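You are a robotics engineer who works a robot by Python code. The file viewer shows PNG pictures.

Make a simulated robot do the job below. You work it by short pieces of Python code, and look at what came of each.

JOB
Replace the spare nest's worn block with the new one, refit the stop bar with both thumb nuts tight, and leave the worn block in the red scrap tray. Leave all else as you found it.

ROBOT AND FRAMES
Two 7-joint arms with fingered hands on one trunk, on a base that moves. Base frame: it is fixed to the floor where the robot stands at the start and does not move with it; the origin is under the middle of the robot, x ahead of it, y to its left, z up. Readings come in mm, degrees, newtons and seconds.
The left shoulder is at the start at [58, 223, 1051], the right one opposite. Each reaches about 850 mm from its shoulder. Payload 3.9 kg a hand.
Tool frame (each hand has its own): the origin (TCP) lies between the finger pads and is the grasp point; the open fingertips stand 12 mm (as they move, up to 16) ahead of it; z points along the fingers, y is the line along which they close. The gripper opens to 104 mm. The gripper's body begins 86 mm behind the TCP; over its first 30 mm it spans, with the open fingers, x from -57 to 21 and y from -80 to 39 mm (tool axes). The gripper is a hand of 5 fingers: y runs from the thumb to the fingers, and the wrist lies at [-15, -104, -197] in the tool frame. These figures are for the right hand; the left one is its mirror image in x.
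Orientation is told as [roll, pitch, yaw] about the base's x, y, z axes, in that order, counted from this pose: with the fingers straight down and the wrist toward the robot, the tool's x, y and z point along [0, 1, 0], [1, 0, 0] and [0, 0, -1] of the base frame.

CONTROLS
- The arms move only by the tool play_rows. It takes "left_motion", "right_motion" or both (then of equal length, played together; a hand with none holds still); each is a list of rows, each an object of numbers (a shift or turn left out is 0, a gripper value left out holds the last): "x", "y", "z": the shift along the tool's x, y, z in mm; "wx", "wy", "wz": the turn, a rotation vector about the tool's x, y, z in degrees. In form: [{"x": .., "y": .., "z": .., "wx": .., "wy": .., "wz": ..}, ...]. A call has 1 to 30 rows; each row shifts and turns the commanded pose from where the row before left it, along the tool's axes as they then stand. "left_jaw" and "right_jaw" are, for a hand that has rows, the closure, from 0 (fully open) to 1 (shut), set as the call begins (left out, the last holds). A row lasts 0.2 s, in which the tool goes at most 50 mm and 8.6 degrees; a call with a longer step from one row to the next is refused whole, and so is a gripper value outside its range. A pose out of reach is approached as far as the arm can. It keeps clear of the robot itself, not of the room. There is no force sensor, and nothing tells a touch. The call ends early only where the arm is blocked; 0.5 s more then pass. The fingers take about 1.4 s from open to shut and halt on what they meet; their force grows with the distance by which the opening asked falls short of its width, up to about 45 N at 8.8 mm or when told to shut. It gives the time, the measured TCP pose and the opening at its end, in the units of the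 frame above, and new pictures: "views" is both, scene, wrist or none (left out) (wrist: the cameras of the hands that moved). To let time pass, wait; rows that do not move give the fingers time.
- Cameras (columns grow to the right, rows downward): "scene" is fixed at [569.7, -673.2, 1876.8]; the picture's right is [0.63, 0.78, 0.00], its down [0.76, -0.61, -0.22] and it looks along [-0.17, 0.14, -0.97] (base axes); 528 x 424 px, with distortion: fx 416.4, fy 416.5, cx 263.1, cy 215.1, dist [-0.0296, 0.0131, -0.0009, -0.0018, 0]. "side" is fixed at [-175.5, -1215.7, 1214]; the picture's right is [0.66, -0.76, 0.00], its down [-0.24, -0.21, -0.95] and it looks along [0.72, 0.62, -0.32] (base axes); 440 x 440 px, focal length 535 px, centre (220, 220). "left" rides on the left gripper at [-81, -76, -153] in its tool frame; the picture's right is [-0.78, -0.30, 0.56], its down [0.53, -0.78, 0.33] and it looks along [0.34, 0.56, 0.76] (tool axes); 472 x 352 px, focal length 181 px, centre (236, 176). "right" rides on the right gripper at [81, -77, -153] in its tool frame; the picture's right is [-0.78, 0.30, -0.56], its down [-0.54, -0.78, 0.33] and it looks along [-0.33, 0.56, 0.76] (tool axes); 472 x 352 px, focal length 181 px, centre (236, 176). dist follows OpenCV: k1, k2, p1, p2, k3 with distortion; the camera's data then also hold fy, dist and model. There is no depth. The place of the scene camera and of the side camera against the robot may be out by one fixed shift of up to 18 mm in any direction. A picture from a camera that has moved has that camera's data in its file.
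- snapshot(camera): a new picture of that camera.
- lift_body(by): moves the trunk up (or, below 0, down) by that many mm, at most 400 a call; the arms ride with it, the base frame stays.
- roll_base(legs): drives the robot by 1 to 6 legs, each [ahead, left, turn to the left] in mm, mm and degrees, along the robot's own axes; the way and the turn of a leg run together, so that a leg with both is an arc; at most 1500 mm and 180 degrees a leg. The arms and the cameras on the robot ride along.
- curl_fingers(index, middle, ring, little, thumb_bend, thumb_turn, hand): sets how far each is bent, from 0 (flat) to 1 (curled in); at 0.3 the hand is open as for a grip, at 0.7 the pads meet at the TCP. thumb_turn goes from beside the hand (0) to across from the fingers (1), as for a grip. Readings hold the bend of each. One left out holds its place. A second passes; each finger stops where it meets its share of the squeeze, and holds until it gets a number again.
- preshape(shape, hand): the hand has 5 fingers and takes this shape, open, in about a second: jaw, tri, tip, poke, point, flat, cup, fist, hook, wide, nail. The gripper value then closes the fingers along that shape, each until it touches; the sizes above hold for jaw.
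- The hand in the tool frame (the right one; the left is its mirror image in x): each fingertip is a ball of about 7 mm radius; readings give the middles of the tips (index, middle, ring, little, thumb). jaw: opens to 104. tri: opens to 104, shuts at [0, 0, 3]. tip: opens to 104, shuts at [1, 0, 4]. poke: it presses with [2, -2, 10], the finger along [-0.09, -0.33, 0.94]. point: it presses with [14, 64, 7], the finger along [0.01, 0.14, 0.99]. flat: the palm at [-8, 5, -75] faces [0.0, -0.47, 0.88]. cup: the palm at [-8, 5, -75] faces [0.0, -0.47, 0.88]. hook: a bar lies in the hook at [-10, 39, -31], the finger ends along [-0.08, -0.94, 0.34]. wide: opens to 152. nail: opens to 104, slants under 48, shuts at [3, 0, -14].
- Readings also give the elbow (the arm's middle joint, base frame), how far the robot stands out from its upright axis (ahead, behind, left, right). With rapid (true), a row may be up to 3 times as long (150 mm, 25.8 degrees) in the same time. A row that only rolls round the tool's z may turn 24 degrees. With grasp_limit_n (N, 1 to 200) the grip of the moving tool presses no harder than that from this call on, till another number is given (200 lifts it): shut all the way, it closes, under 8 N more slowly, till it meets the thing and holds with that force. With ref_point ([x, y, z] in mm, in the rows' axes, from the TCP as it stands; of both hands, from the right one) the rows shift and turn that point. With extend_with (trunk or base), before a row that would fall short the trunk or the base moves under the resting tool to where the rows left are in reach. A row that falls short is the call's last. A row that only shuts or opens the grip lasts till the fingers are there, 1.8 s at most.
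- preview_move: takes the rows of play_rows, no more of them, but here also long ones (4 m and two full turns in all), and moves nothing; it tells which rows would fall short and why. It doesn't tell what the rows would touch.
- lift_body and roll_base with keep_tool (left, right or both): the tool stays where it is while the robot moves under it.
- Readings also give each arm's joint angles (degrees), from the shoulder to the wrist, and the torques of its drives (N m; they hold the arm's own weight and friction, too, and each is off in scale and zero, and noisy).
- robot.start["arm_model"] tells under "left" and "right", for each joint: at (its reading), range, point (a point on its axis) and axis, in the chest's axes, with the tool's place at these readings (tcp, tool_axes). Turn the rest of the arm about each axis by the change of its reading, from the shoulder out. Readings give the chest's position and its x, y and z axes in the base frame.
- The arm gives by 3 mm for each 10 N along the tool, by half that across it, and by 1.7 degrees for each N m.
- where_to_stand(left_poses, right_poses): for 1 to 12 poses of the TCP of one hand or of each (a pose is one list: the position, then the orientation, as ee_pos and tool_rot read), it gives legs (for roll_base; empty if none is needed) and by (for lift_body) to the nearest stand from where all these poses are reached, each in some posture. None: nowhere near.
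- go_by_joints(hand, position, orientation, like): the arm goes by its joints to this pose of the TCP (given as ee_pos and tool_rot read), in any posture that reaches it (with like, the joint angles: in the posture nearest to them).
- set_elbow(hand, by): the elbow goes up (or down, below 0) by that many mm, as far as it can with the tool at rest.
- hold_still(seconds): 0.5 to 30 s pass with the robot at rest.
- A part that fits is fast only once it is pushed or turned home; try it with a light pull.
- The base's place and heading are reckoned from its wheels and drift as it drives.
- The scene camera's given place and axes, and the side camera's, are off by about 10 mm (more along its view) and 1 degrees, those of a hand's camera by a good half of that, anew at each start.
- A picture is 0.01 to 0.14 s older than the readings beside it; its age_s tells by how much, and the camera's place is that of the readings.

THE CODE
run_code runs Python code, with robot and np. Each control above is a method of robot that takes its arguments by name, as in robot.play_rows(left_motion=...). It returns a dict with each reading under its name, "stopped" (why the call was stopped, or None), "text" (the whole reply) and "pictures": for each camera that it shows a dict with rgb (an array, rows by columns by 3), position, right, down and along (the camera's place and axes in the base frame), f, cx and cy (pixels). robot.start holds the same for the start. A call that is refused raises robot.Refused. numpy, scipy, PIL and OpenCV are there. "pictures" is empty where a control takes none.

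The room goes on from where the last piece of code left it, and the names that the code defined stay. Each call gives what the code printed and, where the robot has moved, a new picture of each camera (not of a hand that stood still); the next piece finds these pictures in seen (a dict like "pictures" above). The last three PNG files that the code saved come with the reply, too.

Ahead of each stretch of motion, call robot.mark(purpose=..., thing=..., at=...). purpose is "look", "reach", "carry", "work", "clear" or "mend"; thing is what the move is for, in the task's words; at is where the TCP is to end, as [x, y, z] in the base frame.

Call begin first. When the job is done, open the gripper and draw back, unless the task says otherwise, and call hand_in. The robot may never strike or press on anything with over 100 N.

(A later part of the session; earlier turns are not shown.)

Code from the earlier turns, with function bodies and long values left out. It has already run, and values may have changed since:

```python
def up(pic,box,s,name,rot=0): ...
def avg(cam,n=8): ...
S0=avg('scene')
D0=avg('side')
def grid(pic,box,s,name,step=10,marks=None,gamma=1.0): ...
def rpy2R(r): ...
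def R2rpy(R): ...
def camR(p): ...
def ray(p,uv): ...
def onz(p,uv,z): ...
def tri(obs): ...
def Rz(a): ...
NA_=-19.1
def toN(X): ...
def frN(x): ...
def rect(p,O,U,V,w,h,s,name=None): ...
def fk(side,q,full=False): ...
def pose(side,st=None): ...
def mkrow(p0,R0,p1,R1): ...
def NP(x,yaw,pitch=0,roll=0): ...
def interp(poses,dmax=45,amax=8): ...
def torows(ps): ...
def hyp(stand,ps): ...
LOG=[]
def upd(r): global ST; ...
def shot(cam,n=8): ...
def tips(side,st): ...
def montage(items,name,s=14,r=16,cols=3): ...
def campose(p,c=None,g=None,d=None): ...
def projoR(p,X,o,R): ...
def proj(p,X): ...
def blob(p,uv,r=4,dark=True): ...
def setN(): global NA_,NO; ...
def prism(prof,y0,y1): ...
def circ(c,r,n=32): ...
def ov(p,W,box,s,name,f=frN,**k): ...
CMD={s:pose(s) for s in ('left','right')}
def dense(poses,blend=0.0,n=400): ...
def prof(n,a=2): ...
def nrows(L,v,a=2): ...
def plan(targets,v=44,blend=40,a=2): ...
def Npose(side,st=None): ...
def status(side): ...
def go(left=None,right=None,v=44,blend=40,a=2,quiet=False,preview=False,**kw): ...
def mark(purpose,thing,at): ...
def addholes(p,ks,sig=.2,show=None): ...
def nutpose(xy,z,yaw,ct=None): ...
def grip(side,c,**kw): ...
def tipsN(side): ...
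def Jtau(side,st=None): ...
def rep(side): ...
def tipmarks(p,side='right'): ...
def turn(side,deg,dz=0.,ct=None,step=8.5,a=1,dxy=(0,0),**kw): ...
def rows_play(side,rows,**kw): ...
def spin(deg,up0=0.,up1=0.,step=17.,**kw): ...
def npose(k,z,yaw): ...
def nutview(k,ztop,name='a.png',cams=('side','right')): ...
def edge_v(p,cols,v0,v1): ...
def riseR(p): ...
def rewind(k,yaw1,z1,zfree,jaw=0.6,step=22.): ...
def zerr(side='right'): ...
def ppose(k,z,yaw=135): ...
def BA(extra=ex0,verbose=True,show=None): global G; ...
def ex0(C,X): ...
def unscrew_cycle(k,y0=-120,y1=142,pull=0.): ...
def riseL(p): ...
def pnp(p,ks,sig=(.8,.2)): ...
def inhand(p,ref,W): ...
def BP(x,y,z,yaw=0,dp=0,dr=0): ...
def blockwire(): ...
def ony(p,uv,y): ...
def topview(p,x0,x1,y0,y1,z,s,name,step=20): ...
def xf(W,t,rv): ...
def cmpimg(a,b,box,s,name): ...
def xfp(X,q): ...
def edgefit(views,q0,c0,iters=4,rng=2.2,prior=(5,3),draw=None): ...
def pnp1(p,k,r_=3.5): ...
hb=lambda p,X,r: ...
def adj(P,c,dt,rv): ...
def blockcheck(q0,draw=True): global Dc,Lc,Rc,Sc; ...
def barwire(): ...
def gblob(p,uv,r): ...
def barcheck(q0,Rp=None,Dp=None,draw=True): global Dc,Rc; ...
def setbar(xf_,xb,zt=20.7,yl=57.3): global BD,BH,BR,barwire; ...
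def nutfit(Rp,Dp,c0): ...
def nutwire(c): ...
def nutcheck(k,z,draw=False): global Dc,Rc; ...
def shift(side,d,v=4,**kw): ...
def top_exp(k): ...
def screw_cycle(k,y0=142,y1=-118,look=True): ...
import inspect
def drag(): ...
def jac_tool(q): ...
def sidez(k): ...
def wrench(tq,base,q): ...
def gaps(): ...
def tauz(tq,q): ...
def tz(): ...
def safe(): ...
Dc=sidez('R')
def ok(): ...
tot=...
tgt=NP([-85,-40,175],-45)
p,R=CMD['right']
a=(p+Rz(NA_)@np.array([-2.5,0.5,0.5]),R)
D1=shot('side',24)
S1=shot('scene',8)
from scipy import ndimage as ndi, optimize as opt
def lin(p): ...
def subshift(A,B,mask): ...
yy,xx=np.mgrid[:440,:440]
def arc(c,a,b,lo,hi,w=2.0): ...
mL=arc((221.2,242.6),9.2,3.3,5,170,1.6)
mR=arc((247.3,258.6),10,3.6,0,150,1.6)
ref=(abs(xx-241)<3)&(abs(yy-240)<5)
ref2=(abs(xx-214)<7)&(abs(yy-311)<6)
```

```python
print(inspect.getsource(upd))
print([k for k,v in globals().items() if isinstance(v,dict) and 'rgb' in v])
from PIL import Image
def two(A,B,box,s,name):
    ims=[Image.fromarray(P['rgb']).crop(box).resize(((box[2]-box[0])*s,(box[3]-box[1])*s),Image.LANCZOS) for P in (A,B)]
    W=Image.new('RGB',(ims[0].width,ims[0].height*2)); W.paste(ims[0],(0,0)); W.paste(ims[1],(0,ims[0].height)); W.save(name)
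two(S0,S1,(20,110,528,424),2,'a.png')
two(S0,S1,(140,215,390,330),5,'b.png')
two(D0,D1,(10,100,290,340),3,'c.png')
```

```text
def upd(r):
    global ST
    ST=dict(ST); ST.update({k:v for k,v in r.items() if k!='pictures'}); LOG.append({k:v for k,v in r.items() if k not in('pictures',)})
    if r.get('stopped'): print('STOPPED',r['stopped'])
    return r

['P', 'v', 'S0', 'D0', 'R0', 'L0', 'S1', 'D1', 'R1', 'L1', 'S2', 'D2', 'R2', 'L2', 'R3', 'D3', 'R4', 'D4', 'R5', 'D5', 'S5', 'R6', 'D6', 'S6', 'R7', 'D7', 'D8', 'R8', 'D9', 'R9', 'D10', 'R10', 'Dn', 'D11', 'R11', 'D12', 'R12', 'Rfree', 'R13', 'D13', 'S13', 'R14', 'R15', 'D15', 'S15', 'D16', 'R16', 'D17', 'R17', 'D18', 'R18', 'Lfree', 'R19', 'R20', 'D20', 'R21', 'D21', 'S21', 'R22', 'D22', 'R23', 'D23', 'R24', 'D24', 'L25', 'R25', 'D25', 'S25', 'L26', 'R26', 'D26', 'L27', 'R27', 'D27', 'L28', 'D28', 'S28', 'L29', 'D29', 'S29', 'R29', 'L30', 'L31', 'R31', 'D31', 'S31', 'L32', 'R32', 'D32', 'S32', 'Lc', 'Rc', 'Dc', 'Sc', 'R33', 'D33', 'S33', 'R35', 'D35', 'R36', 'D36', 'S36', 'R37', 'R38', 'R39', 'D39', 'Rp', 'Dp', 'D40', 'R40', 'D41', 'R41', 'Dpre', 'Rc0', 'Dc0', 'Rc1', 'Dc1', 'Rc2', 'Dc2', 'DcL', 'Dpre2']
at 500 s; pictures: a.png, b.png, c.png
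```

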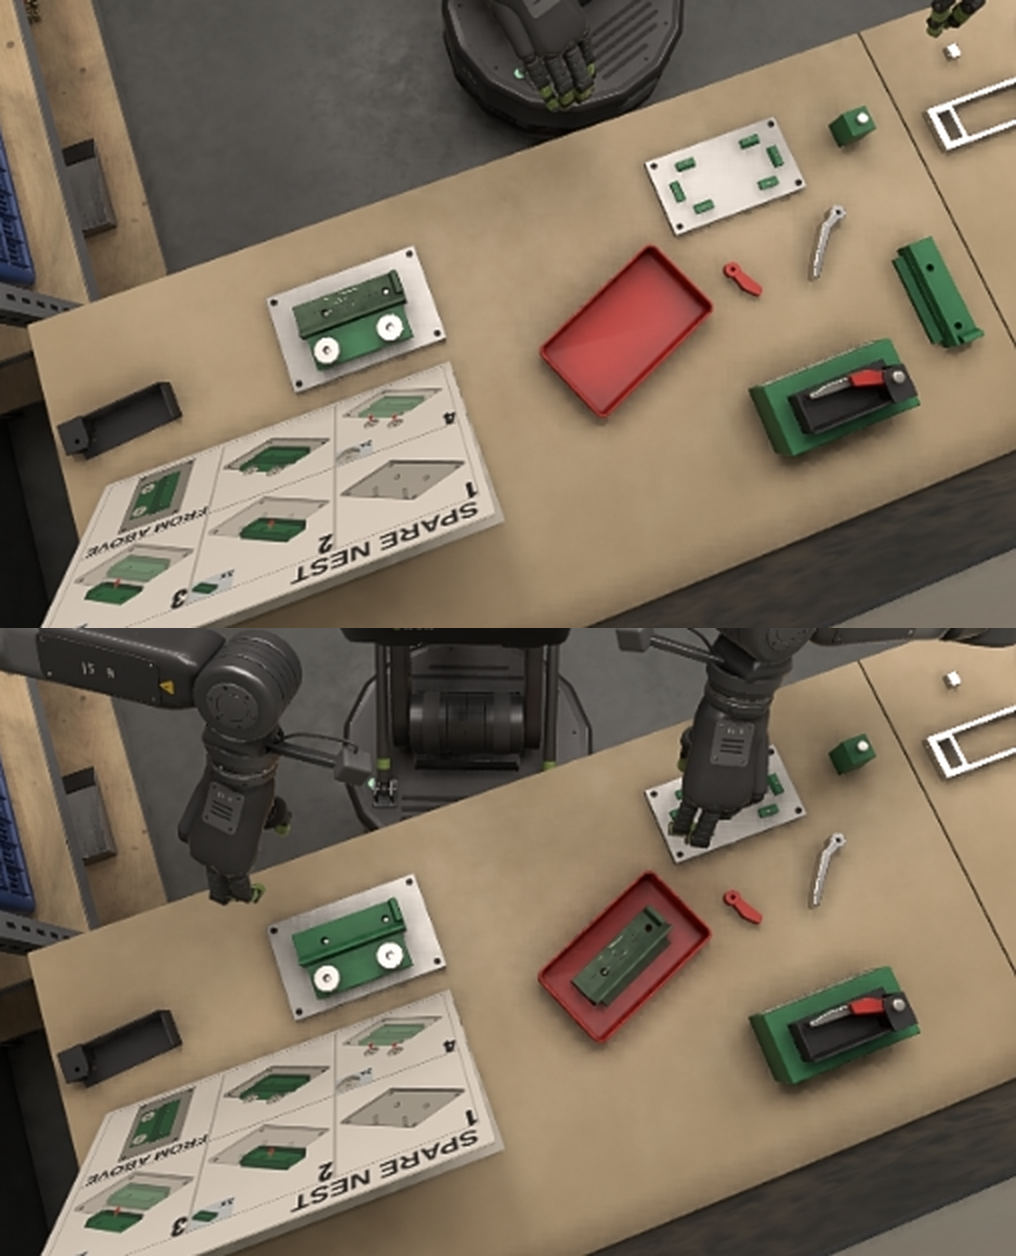

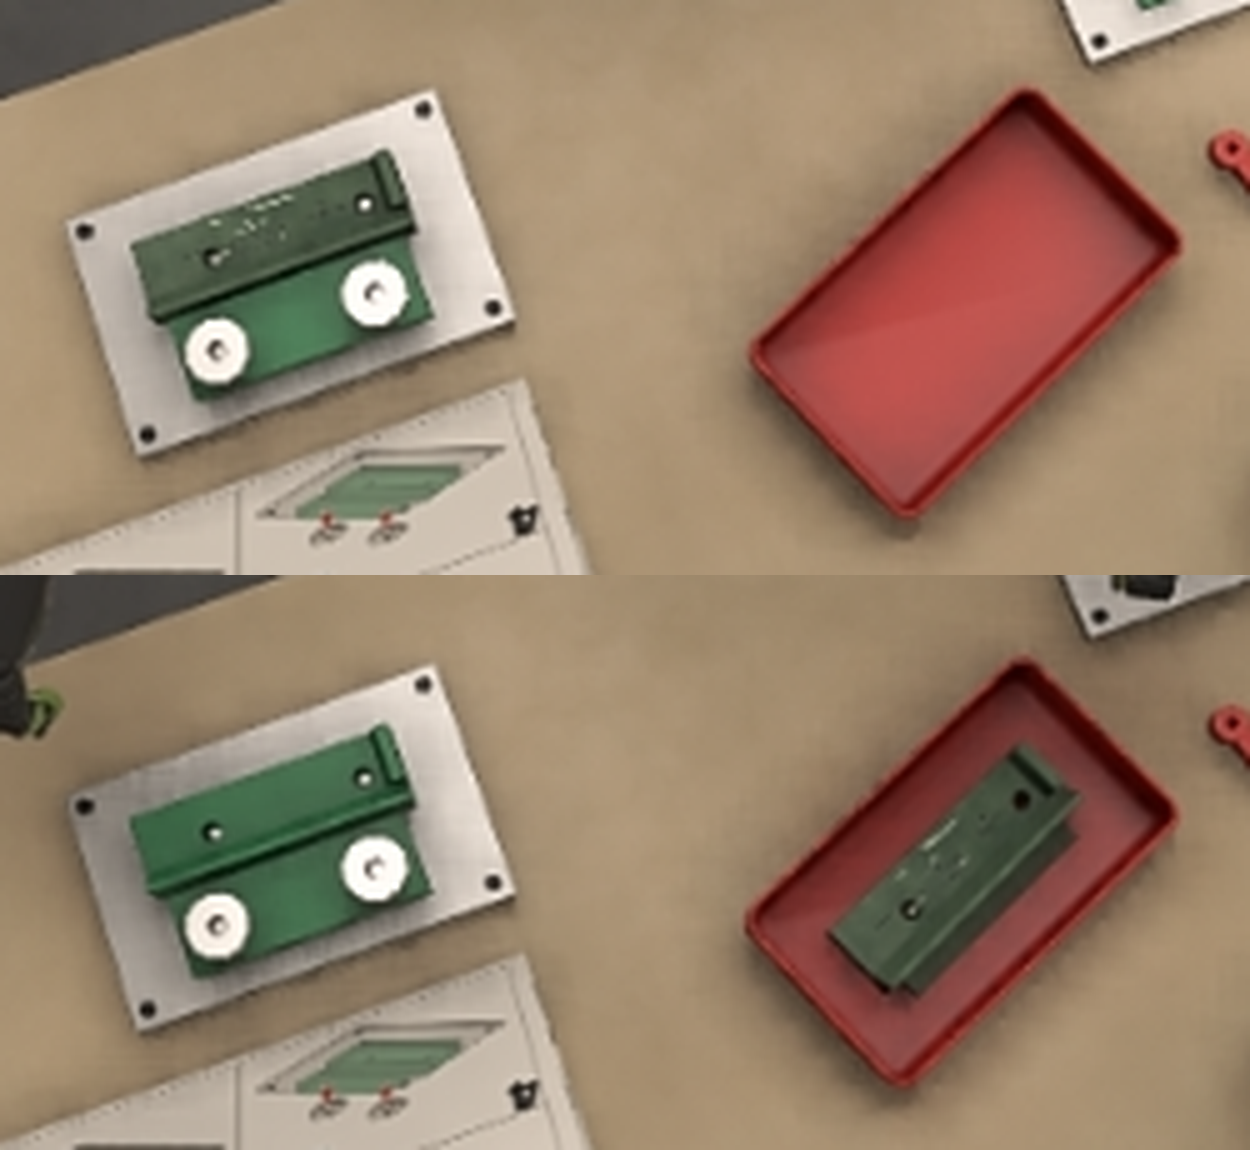

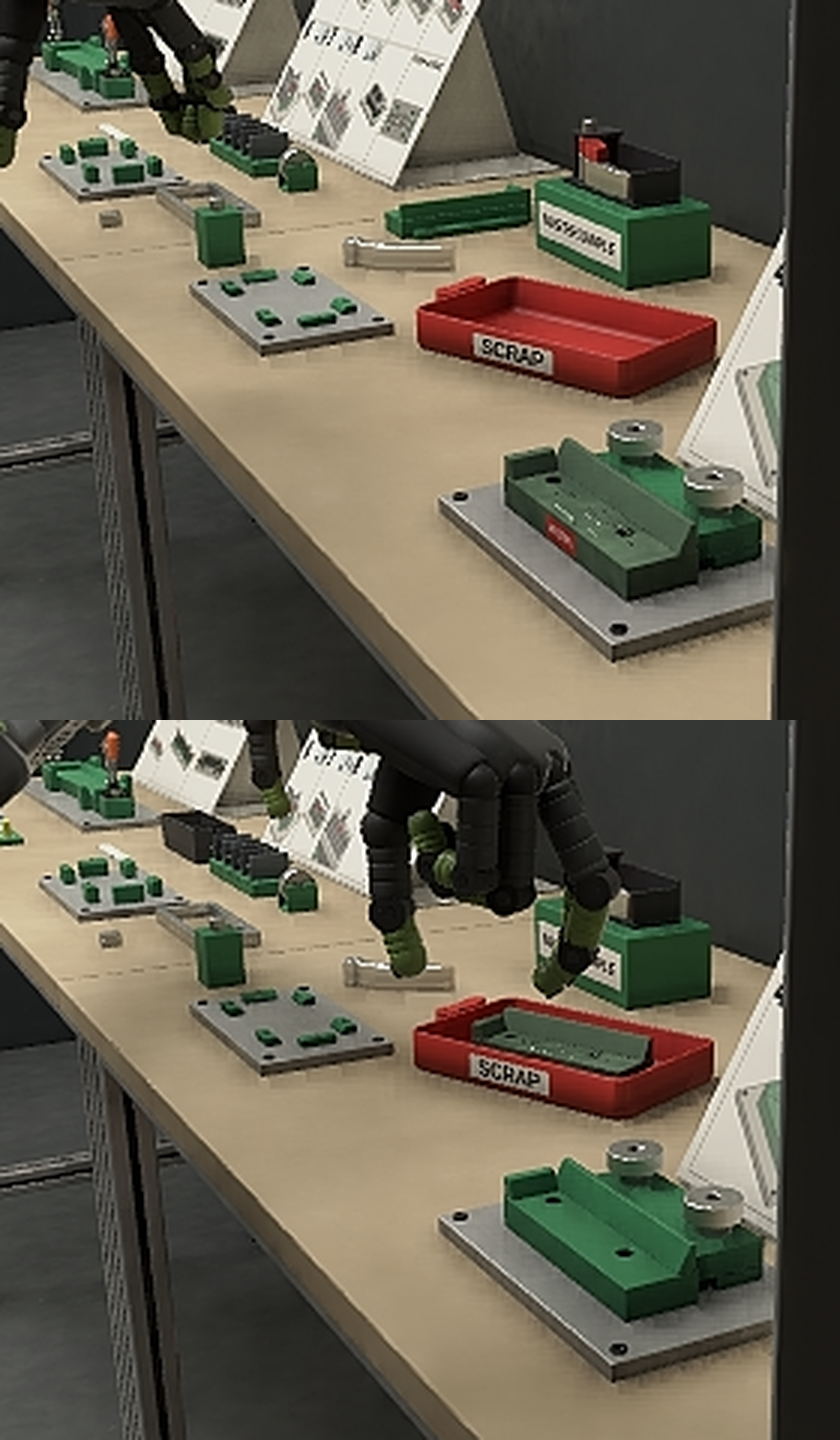

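```python
print(len(LOG), [k for k in LOG[5].keys()])
def tline(r):
    t=np.array(r['right_fingertips']); 
    ks=[k for k in r if k.startswith('right') and ('pos' in k or 'rot' in k)]
    p=toN(np.array(r[[k for k in ks if 'pos' in k][0]])); rot=r[[k for k in ks if 'rot' in k][0]]
    return f"{r.get('time',r.get('t'))} N{p.round(0).tolist()} yaw {rot[2]+19.58:.0f} tips {t[[0,1,4],:2].tolist()} tau {tauz(r['right_joint torques'],r['right_joint angles']).round(2).tolist()}"
for i,r in enumerate(LOG[:75]):
    try:
        p=toN(np.array(r['right_ee_pos']))
        if abs(p[0]-30)<8 and p[2]<50: print(i,tline(r))
    except Exception as e: 
        if i<3: print(i,e)
```

```text
223 ['stopped', 'text', 't', 'left_ee_pos', 'left_tool_rot', 'left_width', 'left_shape', 'left_bend', 'left_fingertips', 'left_joint angles', 'left_joint torques', 'left_elbow', 'right_ee_pos', 'right_tool_rot', 'right_width', 'right_shape', 'right_bend', 'right_fingertips', 'right_joint angles', 'right_joint torques', 'right_elbow', "right joints allow a turn about the tool's z of", 'trunk travel left (down, up)', 'robot x, y, heading', 'stands out', 'chest position', 'chest axes']
3 11.5 N[30.0, -37.0, 42.0] yaw -110 tips [[9.0, 28.0], [-8.4, 28.5], [-0.2, -29.4]] tau [0.1, 3.82, 0.01]
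4 13.2 N[30.0, -36.0, 42.0] yaw -110 tips [[11.2, 16.9], [-7.6, 16.6], [-0.3, -18.4]] tau [0.22, 3.06, -0.07]
5 15.4 N[32.0, -39.0, 46.0] yaw -50 tips [[6.3, 13.0], [-12.4, 13.1], [-1.9, -10.8]] tau [-1.68, -2.61, -0.21]
6 16.3 N[32.0, -39.0, 45.0] yaw -50 tips [[8.9, 28.9], [-9.0, 27.7], [1.6, -32.4]] tau [-0.41, 3.25, -0.09]
7 18.8 N[32.0, -36.0, 37.0] yaw -118 tips [[8.2, 27.6], [-9.5, 26.8], [0.1, -28.1]] tau [-1.07, 4.0, -0.01]
8 20.6 N[33.0, -37.0, 38.0] yaw -118 tips [[9.9, 16.6], [-8.5, 17.3], [0.0, -16.6]] tau [-1.52, 4.79, -0.08]
9 22.9 N[30.0, -36.0, 37.0] yaw -48 tips [[8.4, 16.3], [-8.5, 17.3], [1.5, -16.2]] tau [-1.14, 4.24, -0.13]
10 24.8 N[32.0, -37.0, 39.0] yaw -48 tips [[9.2, 24.1], [-9.1, 24.4], [0.3, -25.1]] tau [-0.24, 3.13, -0.09]
11 26.0 N[32.0, -37.0, 39.0] yaw -48 tips [[9.1, 16.1], [-7.7, 17.8], [-0.6, -19.6]] tau [0.02, 5.03, -0.01]
12 29.0 N[31.0, -37.0, 41.0] yaw 120 tips [[10.1, 14.6], [-9.4, 17.2], [0.3, -19.1]] tau [-1.89, 4.74, -0.1]
13 33.3 N[31.0, -38.0, 41.0] yaw -115 tips [[8.6, 27.4], [-9.5, 27.3], [-0.6, -29.8]] tau [0.19, 3.94, -0.12]
14 34.8 N[31.0, -37.0, 41.0] yaw -115 tips [[9.0, 15.9], [-8.7, 17.7], [-0.3, -18.8]] tau [-0.23, 4.22, -0.07]
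15 38.5 N[31.0, -38.0, 42.0] yaw 120 tips [[9.0, 15.9], [-9.7, 17.5], [1.3, -19.1]] tau [-1.84, 2.51, -0.12]
16 39.1 N[31.0, -38.0, 43.0] yaw 120 tips [[9.0, 15.9], [-9.7, 17.5], [1.3, -19.1]] tau [-2.39, 3.23, -0.09]
17 43.3 N[31.0, -36.0, 42.0] yaw -115 tips [[9.1, 28.3], [-7.3, 28.5], [-0.1, -29.6]] tau [-0.33, 4.03, -0.06]
18 45.0 N[32.0, -36.0, 42.0] yaw -115 tips [[8.1, 18.8], [-8.4, 18.9], [-0.5, -17.8]] tau [0.04, 3.22, -0.05]
19 48.8 N[33.0, -38.0, 43.0] yaw 120 tips [[9.6, 19.2], [-9.4, 18.5], [0.3, -18.5]] tau [1.36, 8.54, -0.04]
20 52.9 N[31.0, -38.0, 40.0] yaw -115 tips [[8.4, 28.2], [-8.2, 27.8], [-0.4, -29.0]] tau [0.42, 3.61, -0.06]
21 54.5 N[31.0, -37.0, 40.0] yaw -115 tips [[9.5, 17.9], [-9.4, 17.8], [-0.6, -19.3]] tau [0.09, 2.12, -0.05]
22 58.3 N[33.0, -37.0, 43.0] yaw 120 tips [[9.5, 17.9], [-7.7, 17.3], [-0.6, -19.3]] tau [2.23, 5.35, -0.15]
23 58.8 N[31.0, -38.0, 43.0] yaw 120 tips [[9.5, 17.9], [-7.9, 16.8], [-0.6, -19.3]] tau [2.08, 5.85, -0.04]
24 63.3 N[32.0, -37.0, 42.0] yaw -120 tips [[9.1, 28.2], [-8.4, 27.7], [-0.8, -29.1]] tau [-1.03, 3.81, -0.07]
25 64.8 N[32.0, -37.0, 42.0] yaw -120 tips [[9.5, 16.8], [-8.9, 17.4], [0.3, -19.9]] tau [-0.21, 4.14, -0.07]
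26 68.8 N[32.0, -38.0, 43.0] yaw 135 tips [[10.3, 17.3], [-9.1, 17.0], [1.0, -18.8]] tau [0.81, 7.96, -0.05]
27 73.3 N[30.0, -37.0, 43.0] yaw -120 tips [[8.9, 28.4], [-8.0, 28.5], [0.1, -29.7]] tau [-0.59, 4.34, -0.1]
28 75.0 N[31.0, -37.0, 42.0] yaw -120 tips [[9.4, 17.4], [-8.9, 17.3], [0.2, -19.1]] tau [0.31, 3.8, -0.08]
29 79.0 N[31.0, -37.0, 44.0] yaw 135 tips [[9.4, 17.4], [-8.2, 16.5], [0.2, -19.1]] tau [1.19, 5.46, -0.01]
30 83.5 N[32.0, -38.0, 42.0] yaw -120 tips [[9.1, 27.4], [-7.3, 28.0], [-1.0, -27.9]] tau [-0.08, 3.96, 0.01]
31 85.1 N[32.0, -38.0, 42.0] yaw -120 tips [[10.0, 16.1], [-9.2, 18.2], [0.2, -19.1]] tau [-1.22, 2.63, -0.09]
32 89.0 N[30.0, -38.0, 44.0] yaw 135 tips [[10.0, 15.2], [-9.2, 18.2], [-0.7, -18.7]] tau [-0.89, 4.52, -0.09]
33 93.7 N[31.0, -37.0, 44.0] yaw -120 tips [[9.2, 27.8], [-9.3, 27.8], [0.9, -29.4]] tau [-0.4, 4.4, -0.07]
34 95.4 N[31.0, -37.0, 44.0] yaw -120 tips [[9.2, 16.5], [-9.2, 17.0], [-0.2, -20.2]] tau [0.27, 4.47, -0.03]
35 99.5 N[30.0, -37.0, 49.0] yaw 135 tips [[9.2, 16.5], [-9.2, 17.0], [-1.6, -19.7]] tau [0.62, 3.57, 0.01]
39 108.0 N[31.0, 38.0, 46.0] yaw -115 tips [[8.7, 26.8], [-9.8, 28.0], [0.2, -29.3]] tau [0.24, 3.75, -0.12]
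40 108.7 N[32.0, 38.0, 38.0] yaw -115 tips [[8.7, 26.8], [-9.1, 26.5], [0.2, -29.3]] tau [-0.92, 3.55, -0.04]
41 110.3 N[31.0, 38.0, 37.0] yaw -115 tips [[10.4, 15.3], [-10.7, 16.9], [0.2, -19.2]] tau [-0.55, 3.51, -0.03]
42 112.8 N[30.0, 38.0, 37.0] yaw -45 tips [[10.2, 14.5], [-9.4, 16.3], [1.5, -19.7]] tau [-0.19, 4.05, -0.03]
43 113.8 N[29.0, 38.0, 41.0] yaw -45 tips [[9.0, 24.2], [-8.9, 22.7], [0.8, -25.2]] tau [-0.14, 3.5, -0.03]
44 114.9 N[30.0, 38.0, 40.0] yaw -45 tips [[9.4, 18.4], [-9.3, 16.8], [0.0, -20.1]] tau [0.43, 2.87, 0.01]
45 118.1 N[31.0, 40.0, 42.0] yaw 142 tips [[9.5, 18.1], [-8.8, 16.4], [0.0, -20.1]] tau [3.21, 7.4, -0.13]
46 122.5 N[31.0, 39.0, 41.0] yaw -121 tips [[9.2, 28.1], [-9.5, 26.7], [-0.1, -28.8]] tau [-1.79, 2.92, 0.05]
47 123.9 N[30.0, 38.0, 38.0] yaw -120 tips [[9.4, 17.2], [-8.1, 18.9], [-0.2, -19.5]] tau [0.04, 3.33, -0.0]
48 127.8 N[31.0, 39.0, 42.0] yaw 142 tips [[7.8, 17.5], [-8.9, 17.1], [-0.1, -19.2]] tau [-1.22, 4.62, -0.13]
49 132.5 N[32.0, 39.0, 42.0] yaw -121 tips [[9.1, 28.2], [-7.5, 27.0], [-1.0, -28.6]] tau [-2.5, 2.81, -0.02]
50 134.1 N[31.0, 38.0, 41.0] yaw -120 tips [[10.0, 15.1], [-8.9, 15.5], [-0.3, -20.8]] tau [-1.03, 3.15, -0.1]
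51 137.9 N[29.0, 38.0, 41.0] yaw 142 tips [[8.4, 15.3], [-8.7, 17.1], [0.5, -20.4]] tau [-3.01, 0.88, -0.09]
52 142.7 N[31.0, 38.0, 42.0] yaw -120 tips [[10.2, 27.6], [-9.0, 26.9], [-0.6, -28.3]] tau [-1.59, 3.18, -0.08]
53 144.2 N[32.0, 38.0, 39.0] yaw -120 tips [[8.9, 16.8], [-9.2, 16.2], [0.6, -19.5]] tau [0.28, 3.1, -0.02]
54 148.1 N[31.0, 40.0, 42.0] yaw 142 tips [[8.9, 16.8], [-9.2, 16.2], [-1.1, -19.9]] tau [2.6, 2.68, -0.13]
55 153.0 N[31.0, 38.0, 42.0] yaw -120 tips [[9.4, 28.3], [-8.9, 27.1], [0.4, -28.8]] tau [-0.9, 2.91, -0.08]
56 154.4 N[31.0, 39.0, 42.0] yaw -120 tips [[8.8, 17.7], [-9.4, 17.0], [0.0, -19.2]] tau [1.09, 3.1, 0.02]
57 158.3 N[30.0, 39.0, 43.0] yaw 142 tips [[8.8, 16.8], [-9.4, 15.8], [0.2, -19.1]] tau [1.86, 3.25, -0.01]
58 162.9 N[30.0, 39.0, 43.0] yaw -120 tips [[8.3, 27.2], [-8.5, 27.1], [-1.0, -28.5]] tau [-0.8, 4.29, -0.02]
59 164.6 N[30.0, 39.0, 41.0] yaw -120 tips [[8.9, 16.8], [-9.2, 16.9], [0.3, -19.7]] tau [0.74, 1.84, -0.1]
60 168.6 N[31.0, 38.0, 44.0] yaw 142 tips [[8.9, 16.8], [-9.2, 16.9], [-0.1, -19.8]] tau [2.48, 1.78, -0.14]
61 173.3 N[31.0, 39.0, 44.0] yaw -121 tips [[8.6, 28.5], [-9.3, 28.2], [-0.3, -28.0]] tau [-0.81, 4.34, -0.02]
62 174.6 N[30.0, 39.0, 44.0] yaw -120 tips [[8.5, 18.0], [-8.4, 18.6], [1.2, -20.7]] tau [-0.26, 4.03, -0.02]
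63 178.6 N[30.0, 38.0, 47.0] yaw 142 tips [[9.6, 16.8], [-8.4, 18.6], [-1.2, -19.7]] tau [0.58, 3.89, -0.1]
69 189.0 N[28.0, 2.0, 47.0] yaw 90 tips [[5.4, 73.3], [-11.1, 74.1], [-0.7, -74.6]] tau [-0.37, 3.58, -0.01]
70 189.8 N[29.0, -2.0, 13.0] yaw 90 tips [[6.1, 74.1], [-11.1, 74.1], [-0.7, -74.6]] tau [-0.46, 3.95, -0.06]
71 191.2 N[28.0, -1.0, 17.0] yaw 90 tips [[5.7, 65.8], [-11.6, 64.2], [-0.3, -62.8]] tau [0.45, 3.59, -0.01]
72 193.1 N[28.0, -0.0, 10.0] yaw 90 tips [[5.6, 67.1], [-11.0, 66.9], [0.0, -66.5]] tau [-0.33, 3.07, -0.02]
73 193.9 N[28.0, -1.0, 10.0] yaw 90 tips [[5.8, 66.5], [-10.9, 65.6], [-0.5, -59.5]] tau [-0.1, 5.64, -0.07]
at 500 s; pictures: none, as the robot has not moved
```

Request:
hand_in()

```text
Handed in.
```

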